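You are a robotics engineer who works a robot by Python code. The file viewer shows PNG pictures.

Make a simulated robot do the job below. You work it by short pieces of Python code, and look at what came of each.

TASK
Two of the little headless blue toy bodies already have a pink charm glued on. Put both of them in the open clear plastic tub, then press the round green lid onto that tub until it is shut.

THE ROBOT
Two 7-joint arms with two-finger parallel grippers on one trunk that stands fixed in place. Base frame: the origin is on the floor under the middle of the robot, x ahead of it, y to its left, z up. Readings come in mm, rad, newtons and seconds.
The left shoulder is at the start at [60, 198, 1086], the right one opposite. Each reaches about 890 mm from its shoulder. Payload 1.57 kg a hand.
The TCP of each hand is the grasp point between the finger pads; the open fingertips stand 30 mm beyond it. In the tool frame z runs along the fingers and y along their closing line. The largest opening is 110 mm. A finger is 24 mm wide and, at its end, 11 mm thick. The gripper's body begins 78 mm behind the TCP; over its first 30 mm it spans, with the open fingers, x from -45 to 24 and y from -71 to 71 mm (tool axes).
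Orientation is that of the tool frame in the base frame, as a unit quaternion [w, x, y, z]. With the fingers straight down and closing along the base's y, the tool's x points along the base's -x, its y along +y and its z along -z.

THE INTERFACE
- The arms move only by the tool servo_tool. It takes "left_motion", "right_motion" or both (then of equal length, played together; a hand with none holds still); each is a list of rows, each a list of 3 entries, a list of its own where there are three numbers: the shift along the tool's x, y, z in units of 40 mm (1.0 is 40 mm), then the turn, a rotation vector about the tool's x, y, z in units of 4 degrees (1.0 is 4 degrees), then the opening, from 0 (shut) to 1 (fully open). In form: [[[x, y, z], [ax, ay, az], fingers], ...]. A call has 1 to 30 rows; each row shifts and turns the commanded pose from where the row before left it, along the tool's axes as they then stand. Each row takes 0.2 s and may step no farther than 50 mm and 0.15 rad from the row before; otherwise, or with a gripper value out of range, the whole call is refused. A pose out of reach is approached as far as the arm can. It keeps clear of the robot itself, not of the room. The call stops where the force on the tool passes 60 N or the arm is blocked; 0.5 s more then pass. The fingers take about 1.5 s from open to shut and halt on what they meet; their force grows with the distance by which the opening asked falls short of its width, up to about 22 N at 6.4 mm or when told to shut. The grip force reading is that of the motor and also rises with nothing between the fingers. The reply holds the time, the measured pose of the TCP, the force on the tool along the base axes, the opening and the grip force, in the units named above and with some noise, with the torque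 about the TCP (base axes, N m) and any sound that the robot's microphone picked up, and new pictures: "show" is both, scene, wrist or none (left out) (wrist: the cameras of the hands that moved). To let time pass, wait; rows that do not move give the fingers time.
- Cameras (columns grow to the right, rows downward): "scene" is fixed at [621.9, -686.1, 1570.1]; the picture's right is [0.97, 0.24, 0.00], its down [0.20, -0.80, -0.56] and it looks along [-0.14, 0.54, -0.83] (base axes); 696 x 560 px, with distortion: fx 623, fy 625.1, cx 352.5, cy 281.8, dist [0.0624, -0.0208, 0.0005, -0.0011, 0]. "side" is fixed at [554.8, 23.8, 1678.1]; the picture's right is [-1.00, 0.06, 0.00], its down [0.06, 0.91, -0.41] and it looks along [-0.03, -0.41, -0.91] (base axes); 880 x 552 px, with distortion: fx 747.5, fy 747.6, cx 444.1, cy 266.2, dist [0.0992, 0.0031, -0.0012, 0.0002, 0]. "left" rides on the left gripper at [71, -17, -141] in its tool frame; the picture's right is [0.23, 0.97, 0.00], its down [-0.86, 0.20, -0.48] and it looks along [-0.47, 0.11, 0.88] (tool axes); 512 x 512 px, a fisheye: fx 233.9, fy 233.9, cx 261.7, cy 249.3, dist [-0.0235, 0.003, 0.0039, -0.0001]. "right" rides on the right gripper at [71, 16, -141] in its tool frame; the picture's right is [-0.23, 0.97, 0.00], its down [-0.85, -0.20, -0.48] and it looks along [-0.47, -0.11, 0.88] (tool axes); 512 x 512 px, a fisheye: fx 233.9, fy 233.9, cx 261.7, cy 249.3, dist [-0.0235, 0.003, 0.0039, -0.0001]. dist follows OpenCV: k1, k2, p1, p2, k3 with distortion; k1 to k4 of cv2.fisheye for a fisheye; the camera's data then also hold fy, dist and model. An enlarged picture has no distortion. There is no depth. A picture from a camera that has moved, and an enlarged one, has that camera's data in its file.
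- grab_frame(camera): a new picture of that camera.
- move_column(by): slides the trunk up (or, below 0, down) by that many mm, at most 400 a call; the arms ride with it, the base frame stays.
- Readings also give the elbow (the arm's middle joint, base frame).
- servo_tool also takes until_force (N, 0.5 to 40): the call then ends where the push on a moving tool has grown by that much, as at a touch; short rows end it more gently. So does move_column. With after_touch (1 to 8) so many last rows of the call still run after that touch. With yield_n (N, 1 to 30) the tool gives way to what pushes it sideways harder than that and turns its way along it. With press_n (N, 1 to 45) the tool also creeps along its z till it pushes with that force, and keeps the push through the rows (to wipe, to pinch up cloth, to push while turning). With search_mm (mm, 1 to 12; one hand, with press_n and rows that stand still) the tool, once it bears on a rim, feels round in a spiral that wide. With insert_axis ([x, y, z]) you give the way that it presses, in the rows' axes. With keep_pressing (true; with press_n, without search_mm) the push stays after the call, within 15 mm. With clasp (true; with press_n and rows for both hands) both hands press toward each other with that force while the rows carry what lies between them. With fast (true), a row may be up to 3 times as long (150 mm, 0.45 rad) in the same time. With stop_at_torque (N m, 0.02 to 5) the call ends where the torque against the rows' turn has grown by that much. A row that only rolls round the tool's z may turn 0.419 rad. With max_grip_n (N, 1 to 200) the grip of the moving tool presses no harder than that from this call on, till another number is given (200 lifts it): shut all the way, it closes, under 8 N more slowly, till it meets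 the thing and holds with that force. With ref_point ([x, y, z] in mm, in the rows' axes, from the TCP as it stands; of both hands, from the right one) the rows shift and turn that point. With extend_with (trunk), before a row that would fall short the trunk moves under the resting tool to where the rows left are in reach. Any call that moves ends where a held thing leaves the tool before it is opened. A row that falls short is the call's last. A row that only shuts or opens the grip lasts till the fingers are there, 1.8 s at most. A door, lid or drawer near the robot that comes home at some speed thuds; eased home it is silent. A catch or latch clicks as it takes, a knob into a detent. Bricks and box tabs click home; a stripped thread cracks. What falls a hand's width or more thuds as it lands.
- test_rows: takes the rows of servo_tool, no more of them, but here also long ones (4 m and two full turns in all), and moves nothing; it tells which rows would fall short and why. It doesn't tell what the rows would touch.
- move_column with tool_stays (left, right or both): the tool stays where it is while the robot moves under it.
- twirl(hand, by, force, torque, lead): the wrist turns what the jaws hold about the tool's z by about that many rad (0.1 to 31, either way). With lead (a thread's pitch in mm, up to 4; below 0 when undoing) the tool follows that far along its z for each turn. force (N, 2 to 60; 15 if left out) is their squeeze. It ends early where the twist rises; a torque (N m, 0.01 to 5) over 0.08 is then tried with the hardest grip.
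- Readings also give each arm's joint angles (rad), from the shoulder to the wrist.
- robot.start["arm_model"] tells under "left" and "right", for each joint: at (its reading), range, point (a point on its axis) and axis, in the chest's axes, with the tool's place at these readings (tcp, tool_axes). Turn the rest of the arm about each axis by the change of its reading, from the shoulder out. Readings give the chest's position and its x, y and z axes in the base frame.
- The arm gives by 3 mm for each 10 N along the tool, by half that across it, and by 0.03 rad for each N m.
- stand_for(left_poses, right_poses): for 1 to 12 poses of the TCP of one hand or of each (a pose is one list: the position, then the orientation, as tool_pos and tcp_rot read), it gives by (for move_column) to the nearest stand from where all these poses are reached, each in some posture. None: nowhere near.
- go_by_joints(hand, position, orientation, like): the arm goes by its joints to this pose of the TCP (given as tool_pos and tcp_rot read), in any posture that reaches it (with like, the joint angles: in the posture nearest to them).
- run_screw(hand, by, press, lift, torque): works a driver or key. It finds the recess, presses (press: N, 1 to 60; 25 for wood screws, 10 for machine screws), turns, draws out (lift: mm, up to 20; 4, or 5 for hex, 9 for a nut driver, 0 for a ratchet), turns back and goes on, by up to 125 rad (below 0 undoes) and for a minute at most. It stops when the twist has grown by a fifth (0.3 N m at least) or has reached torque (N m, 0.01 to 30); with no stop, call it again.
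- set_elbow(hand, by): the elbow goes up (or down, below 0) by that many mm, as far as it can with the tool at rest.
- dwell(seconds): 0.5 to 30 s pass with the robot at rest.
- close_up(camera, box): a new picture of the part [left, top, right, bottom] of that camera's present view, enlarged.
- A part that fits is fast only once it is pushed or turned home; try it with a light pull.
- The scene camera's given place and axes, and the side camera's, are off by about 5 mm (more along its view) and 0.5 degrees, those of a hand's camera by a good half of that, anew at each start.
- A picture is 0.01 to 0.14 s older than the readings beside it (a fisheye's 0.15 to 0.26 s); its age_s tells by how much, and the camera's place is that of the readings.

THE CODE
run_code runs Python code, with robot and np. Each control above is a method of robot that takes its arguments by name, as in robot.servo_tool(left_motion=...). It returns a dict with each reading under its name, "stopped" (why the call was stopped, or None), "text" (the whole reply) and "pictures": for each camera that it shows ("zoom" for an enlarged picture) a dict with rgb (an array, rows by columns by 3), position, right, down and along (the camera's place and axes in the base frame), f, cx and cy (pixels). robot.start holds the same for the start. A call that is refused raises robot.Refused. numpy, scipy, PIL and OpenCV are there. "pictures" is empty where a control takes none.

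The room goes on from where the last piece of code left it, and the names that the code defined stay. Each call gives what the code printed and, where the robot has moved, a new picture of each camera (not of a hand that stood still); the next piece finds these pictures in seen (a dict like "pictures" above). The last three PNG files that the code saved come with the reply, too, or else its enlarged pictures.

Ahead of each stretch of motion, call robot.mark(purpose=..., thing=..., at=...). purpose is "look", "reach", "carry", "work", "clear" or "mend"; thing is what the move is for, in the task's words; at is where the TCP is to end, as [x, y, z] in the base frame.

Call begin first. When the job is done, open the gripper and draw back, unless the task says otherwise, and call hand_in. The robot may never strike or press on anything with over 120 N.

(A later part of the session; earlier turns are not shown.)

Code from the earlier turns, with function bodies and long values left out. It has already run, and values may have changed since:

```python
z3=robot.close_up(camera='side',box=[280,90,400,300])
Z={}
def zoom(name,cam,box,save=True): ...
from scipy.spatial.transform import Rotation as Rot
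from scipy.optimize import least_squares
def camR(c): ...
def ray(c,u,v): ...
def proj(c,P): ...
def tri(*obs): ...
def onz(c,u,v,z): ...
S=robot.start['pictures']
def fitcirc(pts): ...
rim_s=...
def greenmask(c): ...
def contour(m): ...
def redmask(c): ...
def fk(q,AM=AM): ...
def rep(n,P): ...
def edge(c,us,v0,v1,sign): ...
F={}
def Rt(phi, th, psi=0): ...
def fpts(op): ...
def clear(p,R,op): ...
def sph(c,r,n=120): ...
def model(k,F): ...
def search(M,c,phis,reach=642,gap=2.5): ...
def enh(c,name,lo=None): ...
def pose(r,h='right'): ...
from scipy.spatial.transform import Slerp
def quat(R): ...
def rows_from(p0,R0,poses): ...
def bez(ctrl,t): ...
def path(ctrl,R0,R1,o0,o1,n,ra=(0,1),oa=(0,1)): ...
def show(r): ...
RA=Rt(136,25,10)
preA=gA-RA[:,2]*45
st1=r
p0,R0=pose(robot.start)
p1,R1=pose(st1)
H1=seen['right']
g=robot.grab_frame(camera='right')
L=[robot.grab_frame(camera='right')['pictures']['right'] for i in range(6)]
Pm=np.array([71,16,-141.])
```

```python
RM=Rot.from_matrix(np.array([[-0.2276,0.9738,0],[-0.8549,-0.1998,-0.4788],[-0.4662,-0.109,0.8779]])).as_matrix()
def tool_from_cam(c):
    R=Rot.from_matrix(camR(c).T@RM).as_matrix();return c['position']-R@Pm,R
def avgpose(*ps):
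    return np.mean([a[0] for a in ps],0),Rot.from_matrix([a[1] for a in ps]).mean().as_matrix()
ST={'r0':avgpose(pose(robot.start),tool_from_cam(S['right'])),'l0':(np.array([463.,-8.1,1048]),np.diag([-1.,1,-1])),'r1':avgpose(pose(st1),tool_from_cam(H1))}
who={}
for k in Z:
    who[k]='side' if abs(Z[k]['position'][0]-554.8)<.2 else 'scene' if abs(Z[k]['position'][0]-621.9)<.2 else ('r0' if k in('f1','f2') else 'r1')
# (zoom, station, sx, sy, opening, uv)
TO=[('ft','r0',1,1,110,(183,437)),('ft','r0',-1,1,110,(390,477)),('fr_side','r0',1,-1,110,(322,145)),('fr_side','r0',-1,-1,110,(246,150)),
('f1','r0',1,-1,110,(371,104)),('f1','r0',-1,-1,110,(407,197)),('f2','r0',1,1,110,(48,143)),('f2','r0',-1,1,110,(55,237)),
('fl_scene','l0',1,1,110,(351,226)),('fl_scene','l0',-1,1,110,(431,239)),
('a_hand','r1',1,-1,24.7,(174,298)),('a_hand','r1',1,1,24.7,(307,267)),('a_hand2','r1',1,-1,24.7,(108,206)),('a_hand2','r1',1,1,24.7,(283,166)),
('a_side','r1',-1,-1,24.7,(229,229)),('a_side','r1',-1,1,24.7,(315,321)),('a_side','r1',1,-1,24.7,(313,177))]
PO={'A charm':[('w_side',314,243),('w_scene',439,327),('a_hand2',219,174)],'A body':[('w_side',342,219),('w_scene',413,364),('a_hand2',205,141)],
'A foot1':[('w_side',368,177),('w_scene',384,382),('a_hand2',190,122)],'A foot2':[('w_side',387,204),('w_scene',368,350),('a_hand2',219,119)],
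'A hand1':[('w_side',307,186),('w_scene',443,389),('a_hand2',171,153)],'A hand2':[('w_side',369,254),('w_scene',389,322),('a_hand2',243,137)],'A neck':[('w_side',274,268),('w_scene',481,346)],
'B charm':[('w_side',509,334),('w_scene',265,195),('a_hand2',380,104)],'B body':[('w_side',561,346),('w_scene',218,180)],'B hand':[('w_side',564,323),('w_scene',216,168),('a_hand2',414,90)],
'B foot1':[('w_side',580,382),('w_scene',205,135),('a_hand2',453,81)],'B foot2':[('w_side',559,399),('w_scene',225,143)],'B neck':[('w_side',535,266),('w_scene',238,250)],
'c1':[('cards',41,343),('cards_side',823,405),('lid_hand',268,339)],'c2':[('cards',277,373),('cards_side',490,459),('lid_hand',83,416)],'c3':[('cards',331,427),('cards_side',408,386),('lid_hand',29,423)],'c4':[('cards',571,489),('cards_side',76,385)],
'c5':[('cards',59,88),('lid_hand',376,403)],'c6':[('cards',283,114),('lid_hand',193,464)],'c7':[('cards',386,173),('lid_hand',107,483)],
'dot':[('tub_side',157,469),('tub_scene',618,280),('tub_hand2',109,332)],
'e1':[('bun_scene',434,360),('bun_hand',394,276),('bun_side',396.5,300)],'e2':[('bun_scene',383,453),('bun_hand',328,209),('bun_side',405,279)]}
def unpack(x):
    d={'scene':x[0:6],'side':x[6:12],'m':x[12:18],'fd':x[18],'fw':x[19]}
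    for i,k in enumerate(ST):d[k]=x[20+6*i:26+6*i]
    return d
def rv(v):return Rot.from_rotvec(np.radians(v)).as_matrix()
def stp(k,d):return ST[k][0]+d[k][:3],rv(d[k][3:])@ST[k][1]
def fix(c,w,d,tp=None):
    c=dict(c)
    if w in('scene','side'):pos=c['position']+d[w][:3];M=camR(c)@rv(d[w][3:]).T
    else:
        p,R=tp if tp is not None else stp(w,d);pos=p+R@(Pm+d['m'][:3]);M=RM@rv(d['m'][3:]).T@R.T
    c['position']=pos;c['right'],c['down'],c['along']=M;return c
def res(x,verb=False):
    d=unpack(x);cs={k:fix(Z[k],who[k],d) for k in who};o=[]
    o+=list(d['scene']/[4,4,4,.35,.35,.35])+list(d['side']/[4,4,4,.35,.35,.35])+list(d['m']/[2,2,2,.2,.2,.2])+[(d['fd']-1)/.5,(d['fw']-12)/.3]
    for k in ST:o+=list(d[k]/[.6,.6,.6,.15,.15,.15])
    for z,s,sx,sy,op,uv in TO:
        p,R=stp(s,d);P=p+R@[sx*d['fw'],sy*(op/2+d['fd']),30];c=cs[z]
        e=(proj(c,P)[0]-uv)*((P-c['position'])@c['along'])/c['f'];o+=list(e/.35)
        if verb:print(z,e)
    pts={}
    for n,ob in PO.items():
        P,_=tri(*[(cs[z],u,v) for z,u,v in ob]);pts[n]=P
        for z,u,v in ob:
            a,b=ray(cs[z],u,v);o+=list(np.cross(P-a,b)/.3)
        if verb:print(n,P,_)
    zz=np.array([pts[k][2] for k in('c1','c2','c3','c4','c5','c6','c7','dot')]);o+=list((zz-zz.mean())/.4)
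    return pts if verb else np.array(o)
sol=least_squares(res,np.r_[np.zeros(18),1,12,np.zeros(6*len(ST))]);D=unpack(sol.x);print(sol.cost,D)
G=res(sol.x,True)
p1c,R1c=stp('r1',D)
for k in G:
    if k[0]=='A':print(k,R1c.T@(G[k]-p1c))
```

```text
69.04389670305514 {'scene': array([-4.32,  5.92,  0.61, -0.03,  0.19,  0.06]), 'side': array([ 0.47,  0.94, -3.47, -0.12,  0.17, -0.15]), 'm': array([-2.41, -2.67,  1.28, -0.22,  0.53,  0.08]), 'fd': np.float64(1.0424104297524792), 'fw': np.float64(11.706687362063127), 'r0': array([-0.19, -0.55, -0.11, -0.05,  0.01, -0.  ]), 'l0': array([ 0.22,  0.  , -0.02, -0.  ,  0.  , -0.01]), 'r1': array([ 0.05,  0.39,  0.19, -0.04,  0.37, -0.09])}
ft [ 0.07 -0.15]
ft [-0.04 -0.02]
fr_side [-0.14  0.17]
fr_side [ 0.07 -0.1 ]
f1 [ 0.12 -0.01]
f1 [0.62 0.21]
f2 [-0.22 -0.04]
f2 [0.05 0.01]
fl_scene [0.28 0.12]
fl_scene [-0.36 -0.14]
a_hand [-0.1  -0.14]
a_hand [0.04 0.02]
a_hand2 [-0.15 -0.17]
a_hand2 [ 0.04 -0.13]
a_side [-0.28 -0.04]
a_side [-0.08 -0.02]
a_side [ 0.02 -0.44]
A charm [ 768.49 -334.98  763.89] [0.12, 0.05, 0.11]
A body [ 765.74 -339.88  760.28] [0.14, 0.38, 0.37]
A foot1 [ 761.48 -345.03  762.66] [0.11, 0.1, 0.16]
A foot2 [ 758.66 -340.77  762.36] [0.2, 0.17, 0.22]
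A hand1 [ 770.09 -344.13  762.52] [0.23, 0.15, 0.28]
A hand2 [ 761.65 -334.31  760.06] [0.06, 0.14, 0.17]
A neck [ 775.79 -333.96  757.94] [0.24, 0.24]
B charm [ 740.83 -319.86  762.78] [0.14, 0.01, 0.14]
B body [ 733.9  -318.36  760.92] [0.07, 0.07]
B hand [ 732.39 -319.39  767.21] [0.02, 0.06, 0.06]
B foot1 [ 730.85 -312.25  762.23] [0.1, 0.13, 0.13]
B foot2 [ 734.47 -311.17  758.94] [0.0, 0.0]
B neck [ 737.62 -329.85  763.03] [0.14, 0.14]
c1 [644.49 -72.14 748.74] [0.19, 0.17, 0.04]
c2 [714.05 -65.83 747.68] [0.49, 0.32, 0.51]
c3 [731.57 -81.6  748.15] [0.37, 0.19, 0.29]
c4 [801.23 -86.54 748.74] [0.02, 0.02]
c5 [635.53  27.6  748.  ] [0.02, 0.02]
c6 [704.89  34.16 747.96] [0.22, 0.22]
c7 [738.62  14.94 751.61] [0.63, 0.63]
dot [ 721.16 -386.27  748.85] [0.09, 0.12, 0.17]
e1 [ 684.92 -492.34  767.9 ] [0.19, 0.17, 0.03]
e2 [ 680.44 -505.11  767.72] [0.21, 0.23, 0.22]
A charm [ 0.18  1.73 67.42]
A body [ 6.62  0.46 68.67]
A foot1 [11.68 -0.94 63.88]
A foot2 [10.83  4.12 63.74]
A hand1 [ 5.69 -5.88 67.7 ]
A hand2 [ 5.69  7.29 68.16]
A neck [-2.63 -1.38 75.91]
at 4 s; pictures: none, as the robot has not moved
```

```python
def cz(k,w=None,tp=None):return fix(Z[k],w or who[k],D,tp)
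shf=np.mean([G[k]-F[k] for k in F],0);print(shf)
C=np.array([813.8,-262])+shf[:2]
prof=np.array([[0,743],[60,743],[80,744.3],[89,745.5],[92,746.6],[95,747.8],[98,749],[100.5,751.5],[104,753.5],[107,756],[115,766],[120,780],[123,780],[123.1,740],[999,740]])+[0,shf[2]]
for op in(24.7,21.5):
  for dx in(0,-1,-2):
    print(op,dx,[(dz,round(clear(p1c+R1c@[dx,.7,dz],R1c,op)[0],1),clear(p1c+R1c@[dx,.7,dz],R1c,op)[1][1]) for dz in(39,41,43)])
rim_s2=[(335,160),(421,107),(500,108),(575,152),(617,245),(595,335),(530,398),(450,416),(380,405),(330,372)]
rim_c2=[(133,180),(160,275),(240,345),(340,368),(460,325),(515,255),(529,180),(505,85),(440,15)]
for z in(798,802,806):
    print(z,fitcirc([onz(cz('tub_side2'),*p,z) for p in rim_s2[1:]]),fitcirc([onz(cz('tub_scene2'),*p,z) for p in rim_c2]),fitcirc([onz(cz('tub_hand2'),*p,z) for p in[(0,198),(50,278),(125,345),(200,380),(280,391),(360,382),(440,352),(505,307)]]))
print(fitcirc([onz(cz('tub_side'),*p,802) for p in rim_s]))
print('edge',onz(cz('tub_side2'),630,100,748),onz(cz('tub_side2'),645,500,748))
```

```text
[-7.14  2.6   7.32]
24.7 0 [(39, np.float64(-0.5), np.float64(-23.35)), (41, np.float64(-1.8), np.float64(-23.35)), (43, np.float64(-3.1), np.float64(-23.35))]
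24.7 -1 [(39, np.float64(0.6), np.float64(-23.35)), (41, np.float64(-0.8), np.float64(-23.35)), (43, np.float64(-2.2), np.float64(-23.35))]
24.7 -2 [(39, np.float64(1.6), np.float64(-23.35)), (41, np.float64(0.1), np.float64(-23.35)), (43, np.float64(-1.4), np.float64(-23.35))]
21.5 0 [(39, np.float64(0.0), np.float64(-21.75)), (41, np.float64(-1.4), np.float64(-21.75)), (43, np.float64(-2.9), np.float64(-21.75))]
21.5 -1 [(39, np.float64(1.0), np.float64(-21.75)), (41, np.float64(-0.5), np.float64(-21.75)), (43, np.float64(-2.0), np.float64(-21.75))]
21.5 -2 [(39, np.float64(1.8), np.float64(-21.75)), (41, np.float64(0.4), np.float64(-21.75)), (43, np.float64(-1.1), np.float64(-21.75))]
798 (array([ 647.45, -389.79]), np.float64(44.3), np.float64(0.67)) (array([ 647.19, -384.31]), np.float64(45.16), np.float64(0.66)) (array([ 648.93, -385.67]), np.float64(47.29), np.float64(0.19))
802 (array([ 647.03, -387.9 ]), np.float64(44.1), np.float64(0.67)) (array([ 647.04, -385.84]), np.float64(44.92), np.float64(0.66)) (array([ 648.39, -386.38]), np.float64(45.73), np.float64(0.18))
806 (array([ 646.61, -386.01]), np.float64(43.9), np.float64(0.67)) (array([ 646.89, -387.38]), np.float64(44.69), np.float64(0.65)) (array([ 647.85, -387.09]), np.float64(44.17), np.float64(0.17))
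(array([ 660.93, -415.34]), np.float64(44.17), np.float64(0.52))
edge [ 601.76 -458.65  748.  ] [ 601.84 -338.79  748.  ]
at 4 s; pictures: none, as the robot has not moved
```

```python
def ease(n):
    u=np.arange(n+1)/n;return np.diff(.3*u+.7*(3*u*u-2*u**3))
def lin(d,op,n): return [[(np.array(d)*w/40).tolist(),[0,0,0],op/110] for w in ease(n)]
r=robot.servo_tool(right_motion=lin([-1.2,.8,29],25,4),show='none');show(r)
p,R=pose(r);print(R1c.T@(p-p1c))
zoom('h','right',[225,180,320,275]);zoom('s','side',[235,285,310,345])
tp=(p1c+R1c@[-1.2,.8,29],R1c)
print({k:proj(cz('h','h',tp),G[k])[0].round().tolist() for k in F if k[0]=='A'})
print(proj(cz('s','side'),[tp[0]+R1c@[-11.7,y,30] for y in(-13.4,13.4)]))
```

```text
None | {'tool_pos': [755.2, -342.4, 802.1], 'tcp_rot': [0.232, -0.361, 0.903, 0.005], 'wrist_force': [0.6, 0.2, 0.1], 'moment': [0.01, 0.02, 0.01], 'opening': 24.7, 'finger_force': 0.1, 'joint angles': [0.56, 1.25, 0.66, 0.757, -0.784, 0.838, -0.874], 'elbow': [325.3, -354.4, 1105.0]} [2.0, -1.3, 1086.3]
[-2.52 -0.96 26.47]
{'A charm': [215.0, 227.0], 'A body': [198.0, 188.0], 'A foot1': [181.0, 170.0], 'A foot2': [215.0, 168.0], 'A hand1': [160.0, 205.0], 'A hand2': [242.0, 185.0], 'A neck': [200.0, 228.0]}
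[[189.11 231.96]
 [316.75 367.82]]
at 6 s; pictures: scene, right, side, h.png, s.png
```

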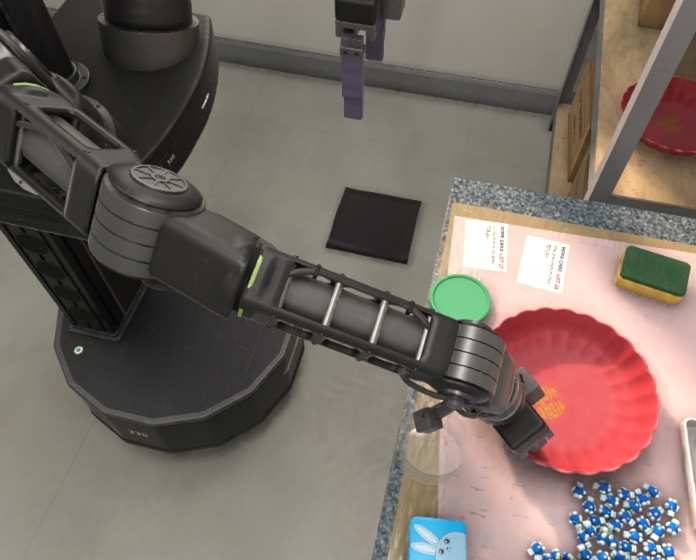

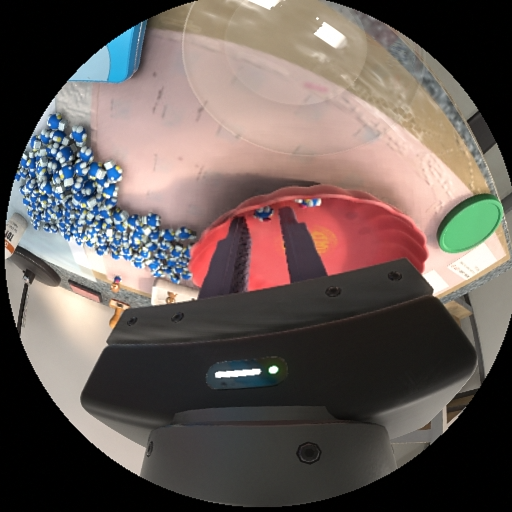

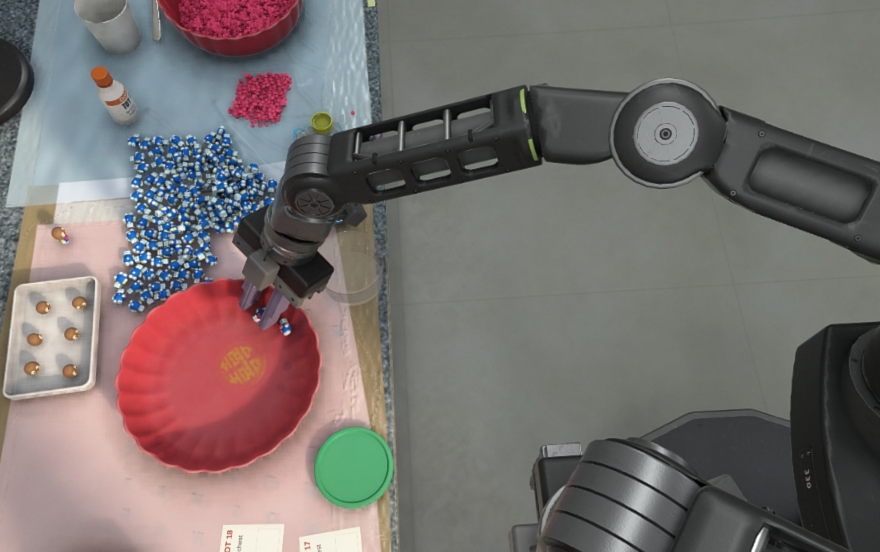

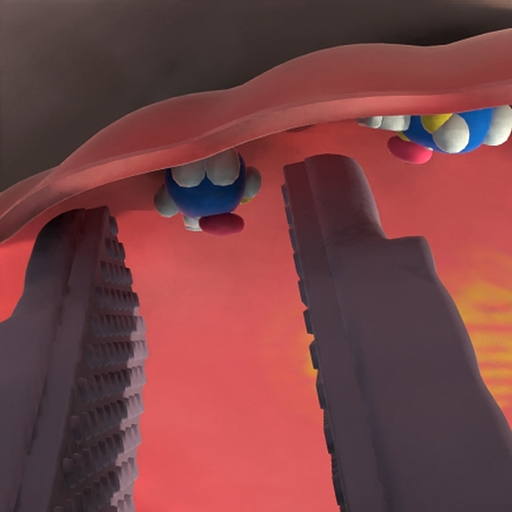

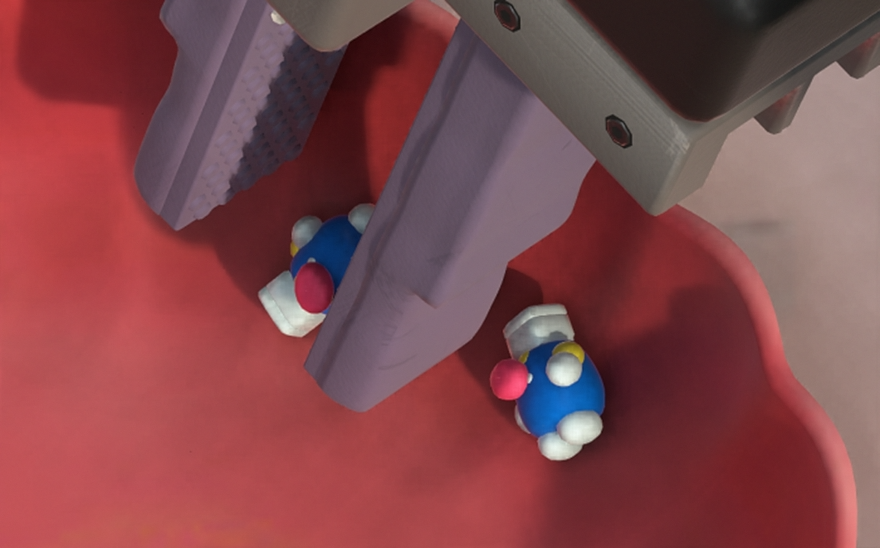

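```python
def locate(tp0,hobs,sobs,op,G=G):
    def f(x):
        tp=(tp0[0]+x[:3],rv(x[3:])@tp0[1]);o=list(x/[1.5,1.5,1.5,.15,.15,.15])
        for z,k,u,v in hobs:
            a,b=ray(cz(z,'h',tp),u,v);o+=list(np.cross(G[k]-a,b)/.25)
        for z,w,sx,sy,u,v in sobs:
            a,b=ray(cz(z,w),u,v);o+=list(np.cross(tp[0]+tp[1]@[sx*11.7,sy*(op/2+1.04),30]-a,b)/.25)
        return o
    s=least_squares(f,np.zeros(6));print('cost',s.cost,s.x);return tp0[0]+s.x[:3],rv(s.x[3:])@tp0[1]
tp=locate((p,R1c),[('h','A charm',221,224),('h','A hand1',167,201),('h','A hand2',249,182),('h','B charm',409,149),('h','B hand',451,133)],[('s','side',-1,-1,176,231),('s','side',-1,1,304,367),('s','side',1,-1,301,155)],24.7)
for k in F:
    if k[0]=='A':print(k,tp[1].T@(G[k]-tp[0]))
print(tp[0]-p)
for dz in(11,13,15):print(dz,clear(tp[0]+tp[1]@[0,1.5,dz],tp[1],24.7))
```

```text
cost 8.001879760644941 [ 0.92  0.63 -3.73  0.02 -0.03  0.04]
A charm [ 2.16  2.25 37.12]
A body [ 8.6   0.98 38.37]
A foot1 [13.65 -0.42 33.58]
A foot2 [12.81  4.64 33.44]
A hand1 [ 7.67 -5.36 37.39]
A hand2 [ 7.67  7.81 37.87]
A neck [-0.64 -0.86 45.62]
[ 0.92  0.63 -3.73]
11 (np.float64(-0.071094817444191), array([ 12.  , -23.35,  30.  ]))
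13 (np.float64(-1.545019781451515), array([ 12.  , -23.35,  30.  ]))
15 (np.float64(-3.0404810636269985), array([12.  , 23.35, 30.  ]))
at 6 s; pictures: none, as the robot has not moved
```

```python
print(tool_from_cam(Z['h'])[0],tool_from_cam(seen['right'])[0],p)
Z['h2']=Z['h'];Z['s2']=Z['s'];st2=r
r=robot.servo_tool(right_motion=[[[.3/40,.6/40,3/40],[0,0,0],25/110],[[.3/40,.6/40,3/40],[0,0,0],25/110]]+[[[0,0,1/40],[0,0,0],25/110]]*8,until_force=2.0,show='none');show(r)
p,R=pose(r);print(R1c.T@(p-p1c))
zoom('h','right',[225,180,320,275]);zoom('s','side',[235,285,310,345])
```

```text
[ 755.07 -340.64  799.72] [ 755.07 -340.64  799.72] [ 755.2 -342.4  802.1]
stopped in row 10 (right hand): the force on the tool changed by as much as was asked; the commanded pose now lies on the row's line, as far along as the tool got | {'tool_pos': [758.4, -339.3, 789.6], 'tcp_rot': [0.232, -0.361, 0.903, 0.006], 'wrist_force': [-1.0, 0.6, 0.4], 'moment': [0.01, 0.03, -0.02], 'opening': 24.8, 'finger_force': 0.0, 'joint angles': [0.546, 1.288, 0.658, 0.712, -0.782, 0.838, -0.892], 'elbow': [330.4, -350.5, 1098.0]} [1.9, -1.2, 1086.3]
[-1.34  1.17 39.51]
at 9 s; pictures: scene, right, side, h.png, s.png
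```

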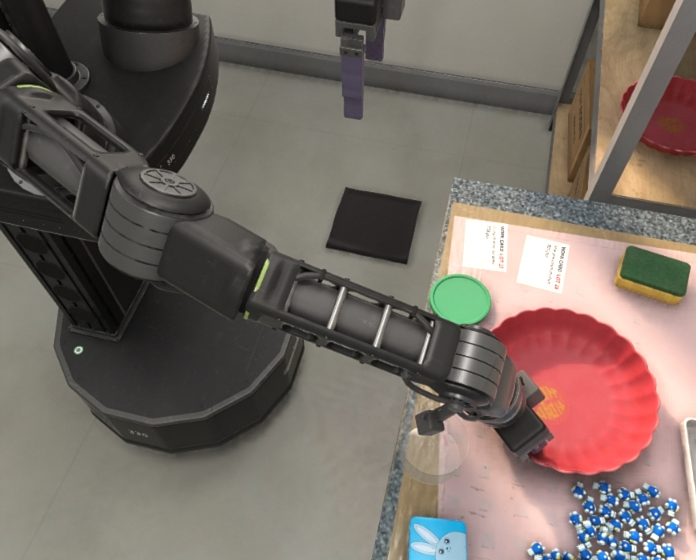

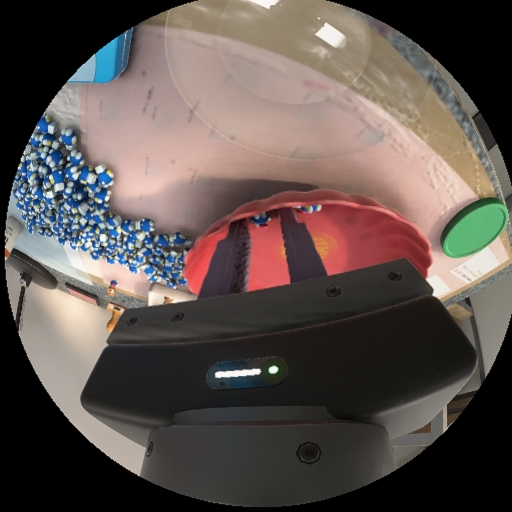

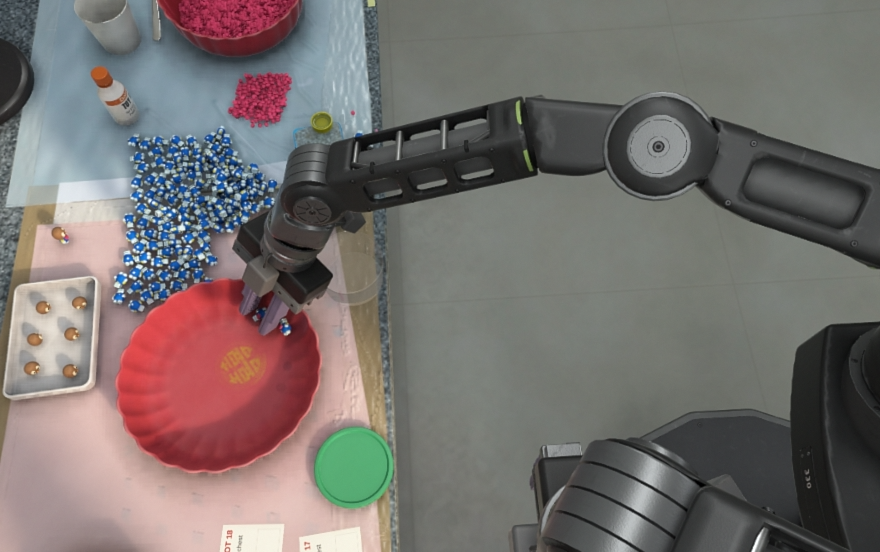

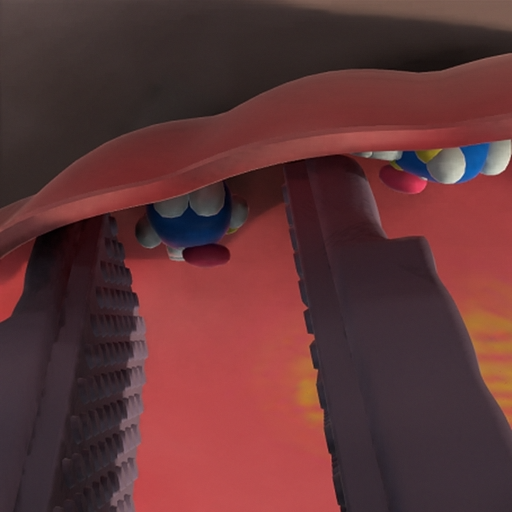

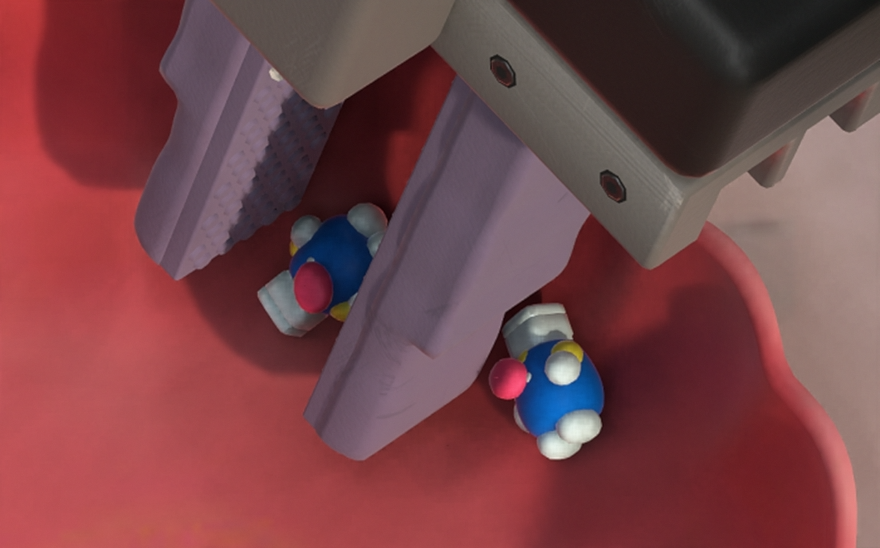

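```python
print(tool_from_cam(Z['h'])[0],p)
tp=locate((p,R1c),[('h','A charm',206,256),('h','A hand1',149,233),('h','A hand2',236,213),('h','B charm',403,179),('h','B hand',447,165)],[('s','side',-1,-1,176,281),('s','side',-1,1,303,416),('s','side',1,-1,300,205)],24.7)
for k in F:
    if k[0]=='A':print(k,tp[1].T@(G[k]-tp[0]))
print(clear(*tp,24.7))
```

```text
[ 756.54 -339.16  789.19] [ 758.4 -339.3  789.6]
cost 4.700248544164374 [ 0.03  1.   -1.38  0.03 -0.04  0.02]
A charm [ 1.64 -0.37 26.48]
A body [ 8.08 -1.64 27.72]
A foot1 [13.13 -3.03 22.93]
A foot2 [12.29  2.02 22.79]
A hand1 [ 7.15 -7.98 26.75]
A hand2 [ 7.15  5.19 27.22]
A neck [-1.16 -3.48 34.98]
(np.float64(-0.09798044316028154), array([ 12.  , -23.35,  30.  ]))
at 9 s; pictures: none, as the robot has not moved
```

```python
r=robot.servo_tool(right_motion=[[[0,0,0],[0,0,0],0]],max_grip_n=7,show='none');show(r)
zoom('h','right',[225,180,320,275]);zoom('s','side',[235,285,310,345])
```

```text
None | {'tool_pos': [758.2, -338.9, 789.8], 'tcp_rot': [0.234, -0.36, 0.903, 0.005], 'wrist_force': [-0.4, 0.0, 0.0], 'mean force': [0.19, 0.29, 0.36], 'moment': [0.0, 0.02, 0.02], 'opening': 16.0, 'finger_force': 6.0, 'joint angles': [0.55, 1.283, 0.656, 0.726, -0.782, 0.829, -0.888], 'elbow': [332.9, -346.5, 1095.7]} [2.0, -1.3, 1086.3]
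at 10 s; pictures: scene, right, side, h.png, s.png
```

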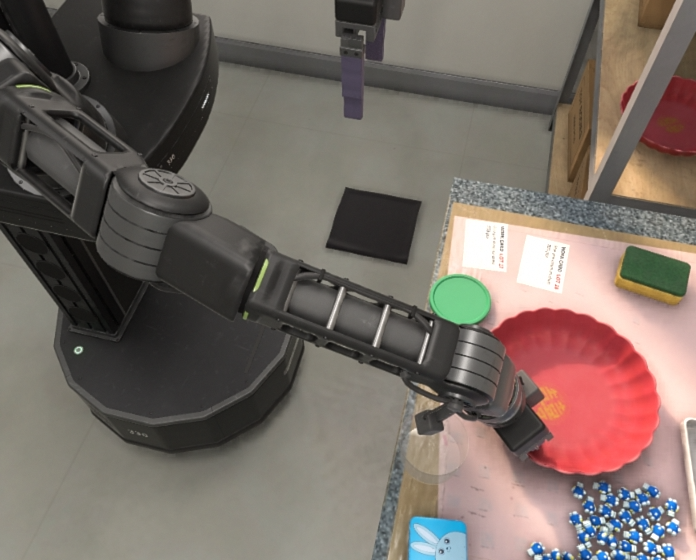

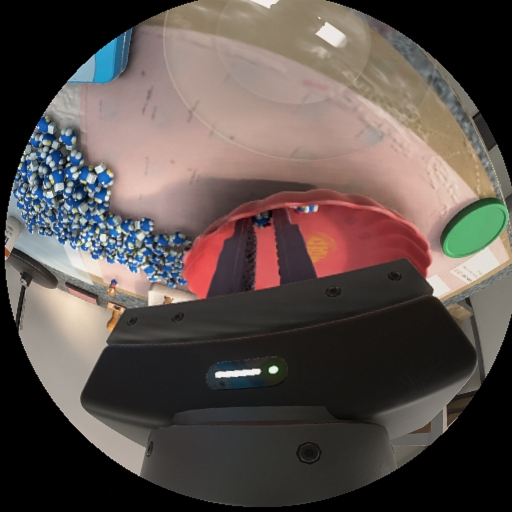

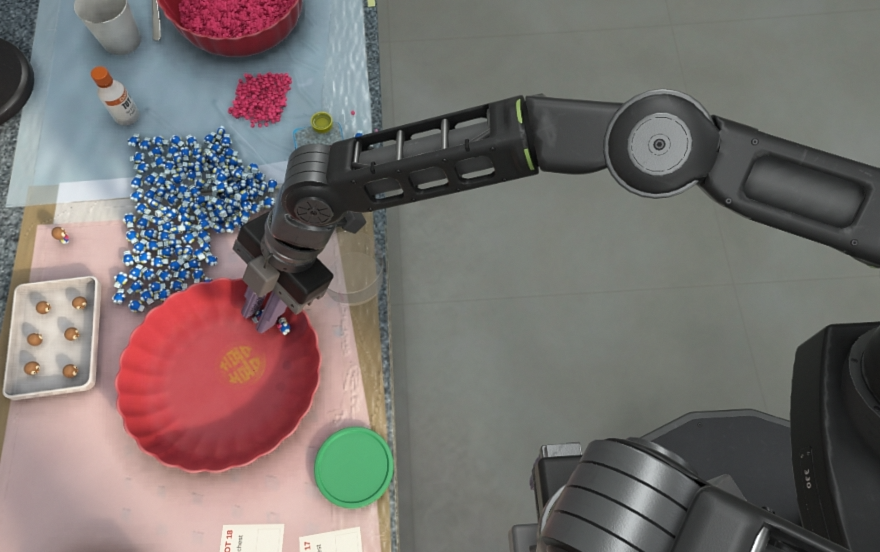

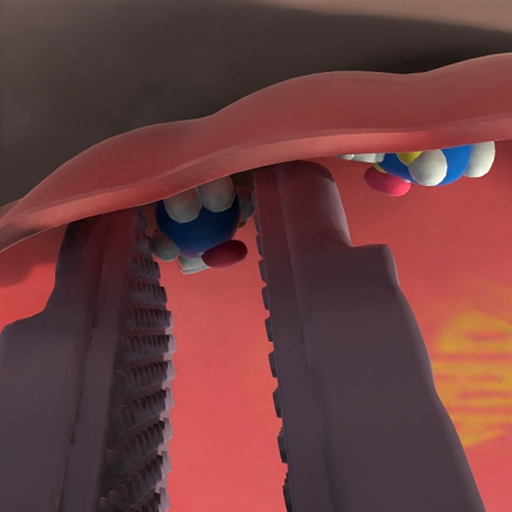

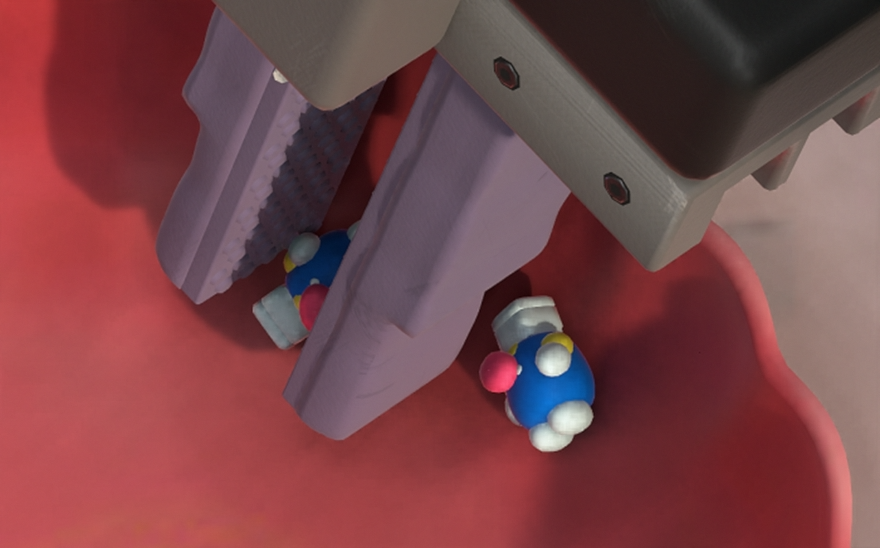

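```python
TUB=np.array([647.2,-386.9]);TZ=748.3
def cur(r,k='h'):return avgpose(pose(r),tool_from_cam(Z[k]))
p,R=cur(r)
RT=Rt(130,10,0)
tipT=np.r_[TUB+14*np.array([np.cos(np.radians(40)),np.sin(np.radians(40))]),760.5];pT=tipT-30*RT[:,2]
robot.mark(purpose='carry',thing='first blue toy body with pink charm',at=pT.tolist())
Rmid=Slerp([0,1],Rot.from_matrix([R,RT]))(.3).as_matrix()
pm=p+[-12,-2,62]
r=robot.servo_tool(right_motion=rows_from(p,R,path([p,p+[0,2,35],pm],R,Rmid,0,0,6,ra=(.3,1))),show='none');show(r)
zoom('h','right',[225,180,320,275]);zoom('s','side',[235,260,400,345])
```

```text
None | {'tool_pos': [745.1, -341.5, 852.6], 'tcp_rot': [0.189, -0.357, 0.915, 0.012], 'wrist_force': [0.4, -0.5, -0.1], 'moment': [0.0, 0.01, -0.01], 'opening': 16.0, 'finger_force': 6.5, 'joint angles': [0.492, 1.18, 0.634, 0.705, -0.759, 1.018, -0.836], 'elbow': [330.2, -341.7, 1131.7]} [2.0, -1.3, 1086.3]
at 12 s; pictures: scene, right, side, h.png, s.png
```

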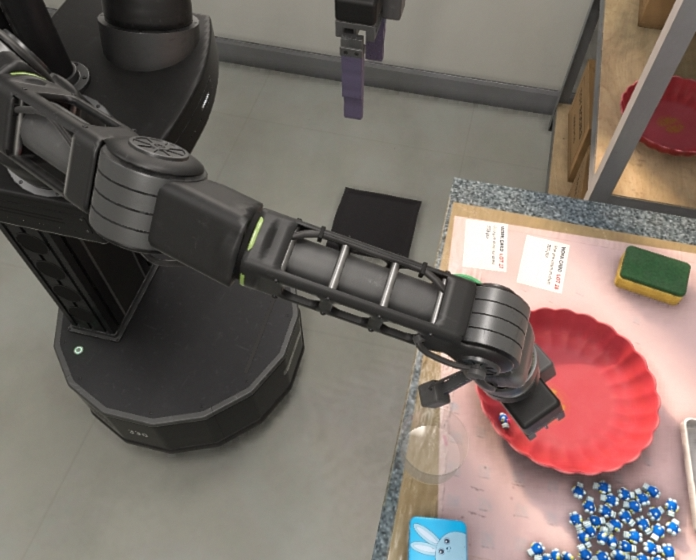

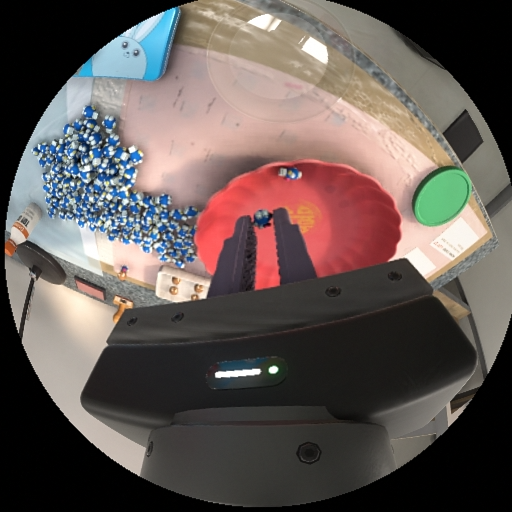

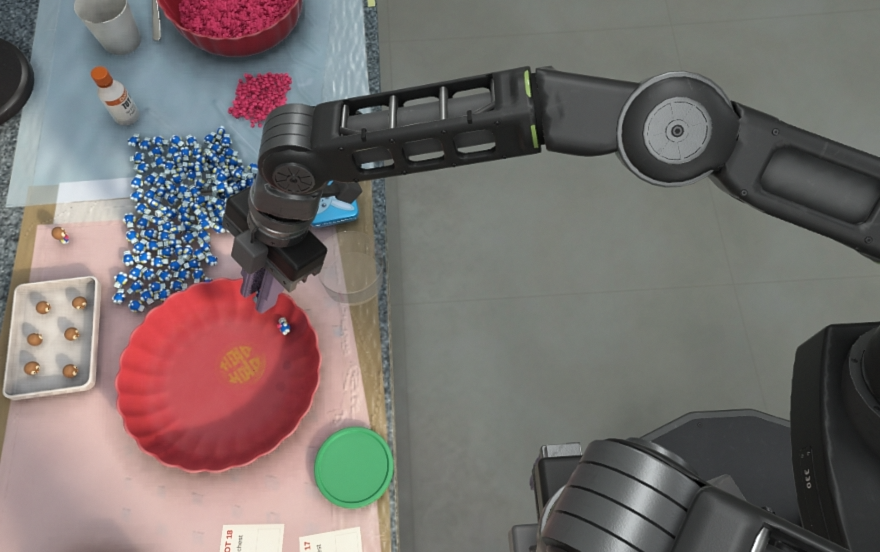

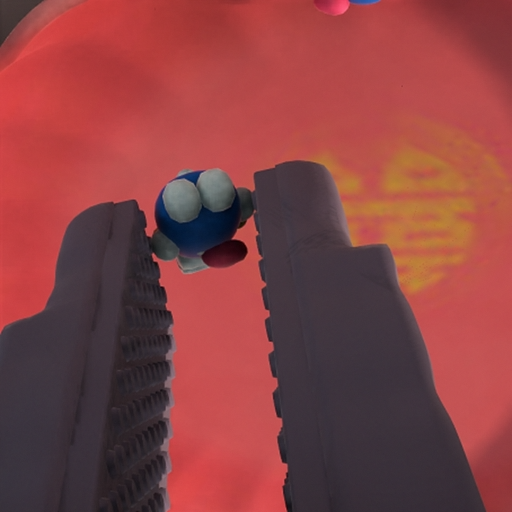

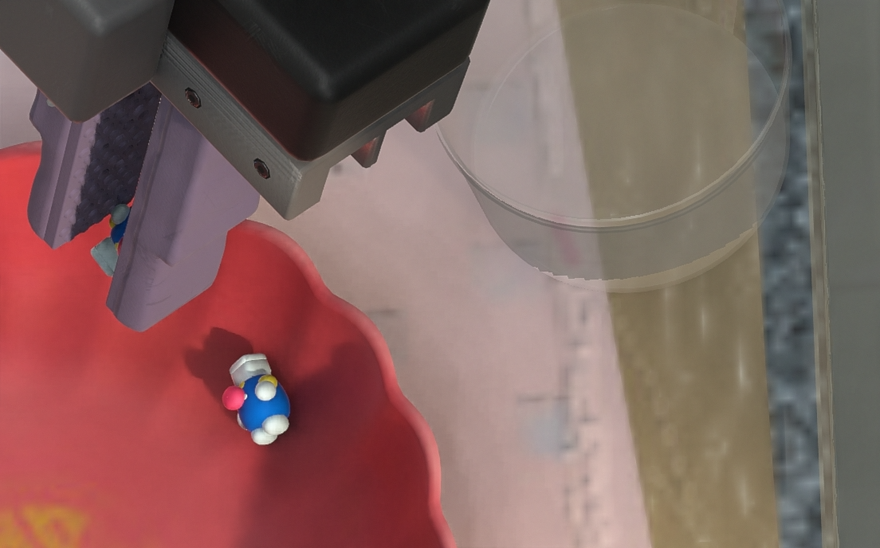

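```python
st3=r;tp3=cur(r)
zoom('B_h','right',[260,150,320,200],save=False);zoom('B_s','side',[255,305,325,350],save=False);zoom('B_c','scene',[478,395,538,450],save=False);zoom('lid_h3','right',[400,155,485,235],save=False)
print(fitcirc([onz(cz('s','side'),*q,804.5) for q in[(442,133),(490,193),(590,222),(700,197),(770,125),(790,50)]]))
ctrl=[pm,pm+[-30,-12,22],pT+[-14,-9,105],pT+[-12,-10,75],pT]
pp=path(ctrl,Rmid,RT,0,0,16,ra=(0,.55))
def tubclear(pp,op):
    o=[]
    for p,R,_ in pp:
        W=p+np.vstack([fpts(op),[[0,0,39]]])@R.T;rr=np.linalg.norm(W[:,:2]-TUB,axis=1)
        wall=np.interp(W[:,2],[748,804.5],[40.5,44]);o.append(np.hypot(rr-wall,np.maximum(W[:,2]-804.5,0)).min().round(1))
    return np.array(o)
cl=tubclear(pp,16);print(cl,tubclear(pp[-1:],26));assert cl.min()>6
r=robot.servo_tool(right_motion=rows_from(pm,Rmid,pp),show='none');show(r)
zoom('h','right',[205,160,340,295]);zoom('s','side',[295,225,400,320]);zoom('c','scene',[390,410,485,510])
```

```text
(array([ 647.1 , -386.44]), np.float64(43.34), np.float64(0.31))
[58.8 53.5 46.9 40.4 35.9 35.4 31.9 33.4 34.4 24.9 17.8 16.  14.  12.  10.4  9.3] [6.2]
None | {'tool_pos': [653.2, -382.9, 790.8], 'tcp_rot': [0.081, -0.343, 0.935, 0.031], 'wrist_force': [-0.6, 0.0, 1.4], 'moment': [-0.02, 0.02, 0.0], 'opening': 14.2, 'finger_force': 6.6, 'joint angles': [0.637, 1.091, 0.567, 0.984, -0.784, 1.04, -0.754], 'elbow': [301.5, -385.2, 1142.0]} [1.8, -1.4, 1086.1]
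at 16 s; pictures: scene, right, side, h.png, s.png, c.png
```

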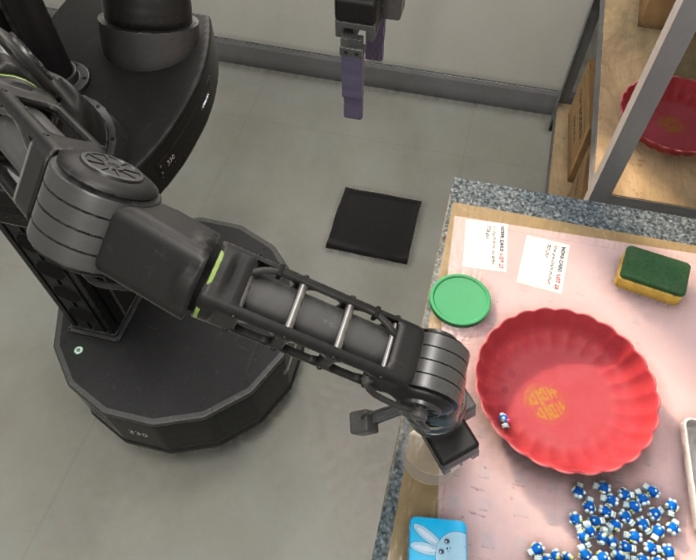

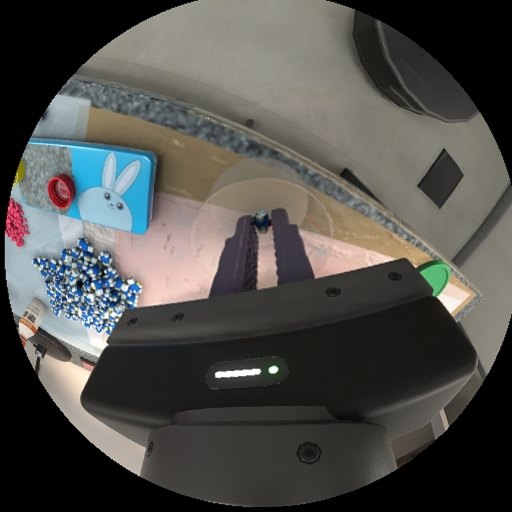

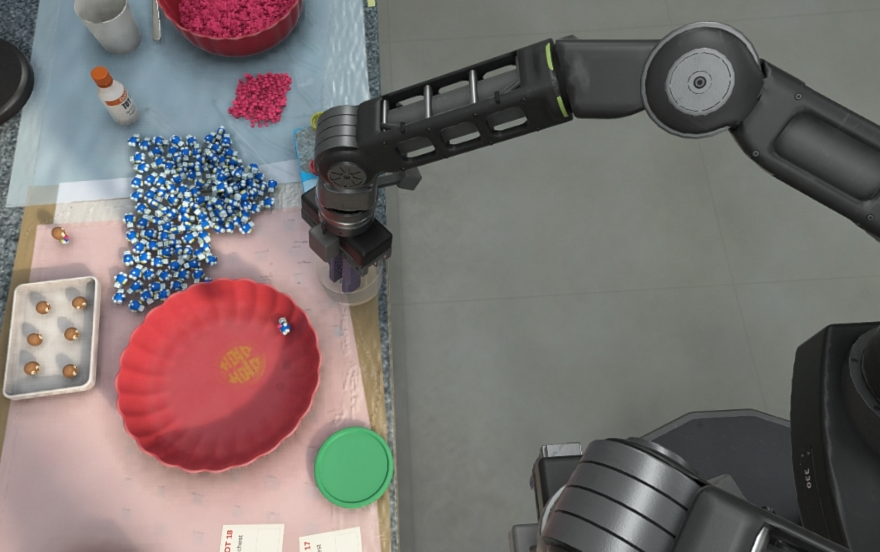

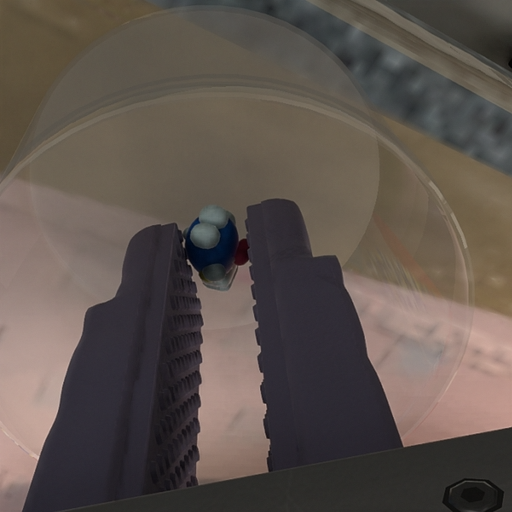

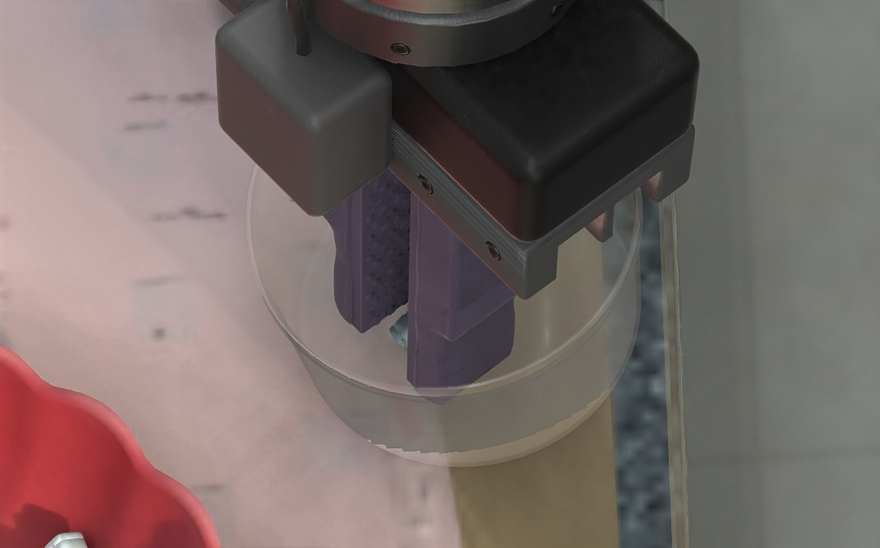

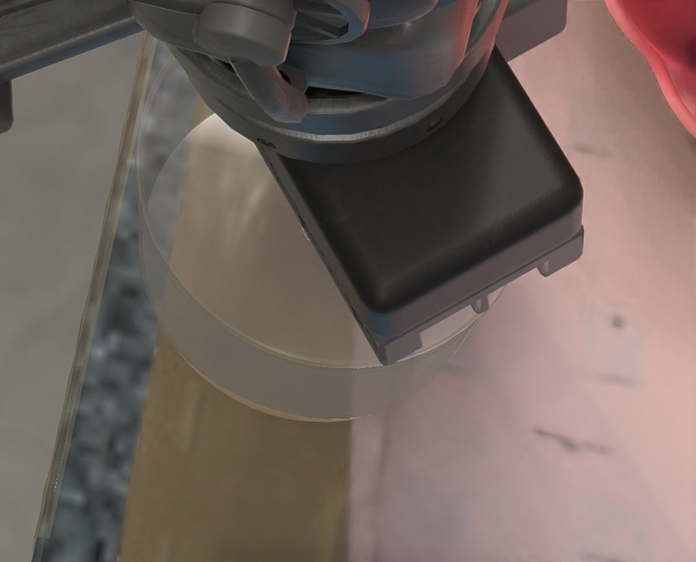

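```python
robot.mark(purpose='clear',thing='first blue toy body with pink charm',at=pT.tolist())
r=robot.servo_tool(right_motion=[[[0,0,0],[0,0,0],24/110]],show='none');show(r)
zoom('h','right',[205,160,340,295]);zoom('B_s2','side',[255,305,325,350]);zoom('B_c2','scene',[478,395,538,450])
```

```text
None | {'tool_pos': [653.6, -382.8, 791.1], 'tcp_rot': [0.081, -0.343, 0.935, 0.032], 'wrist_force': [1.0, 0.2, 0.9], 'mean force': [-0.06, 0.15, 0.57], 'moment': [0.02, -0.01, 0.0], 'opening': 24.2, 'finger_force': 0.0, 'joint angles': [0.635, 1.093, 0.567, 0.979, -0.782, 1.044, -0.756], 'elbow': [304.7, -384.5, 1139.5]} [1.8, -1.4, 1086.1]
at 16 s; pictures: scene, right, side, h.png, B_s2.png, B_c2.png
```

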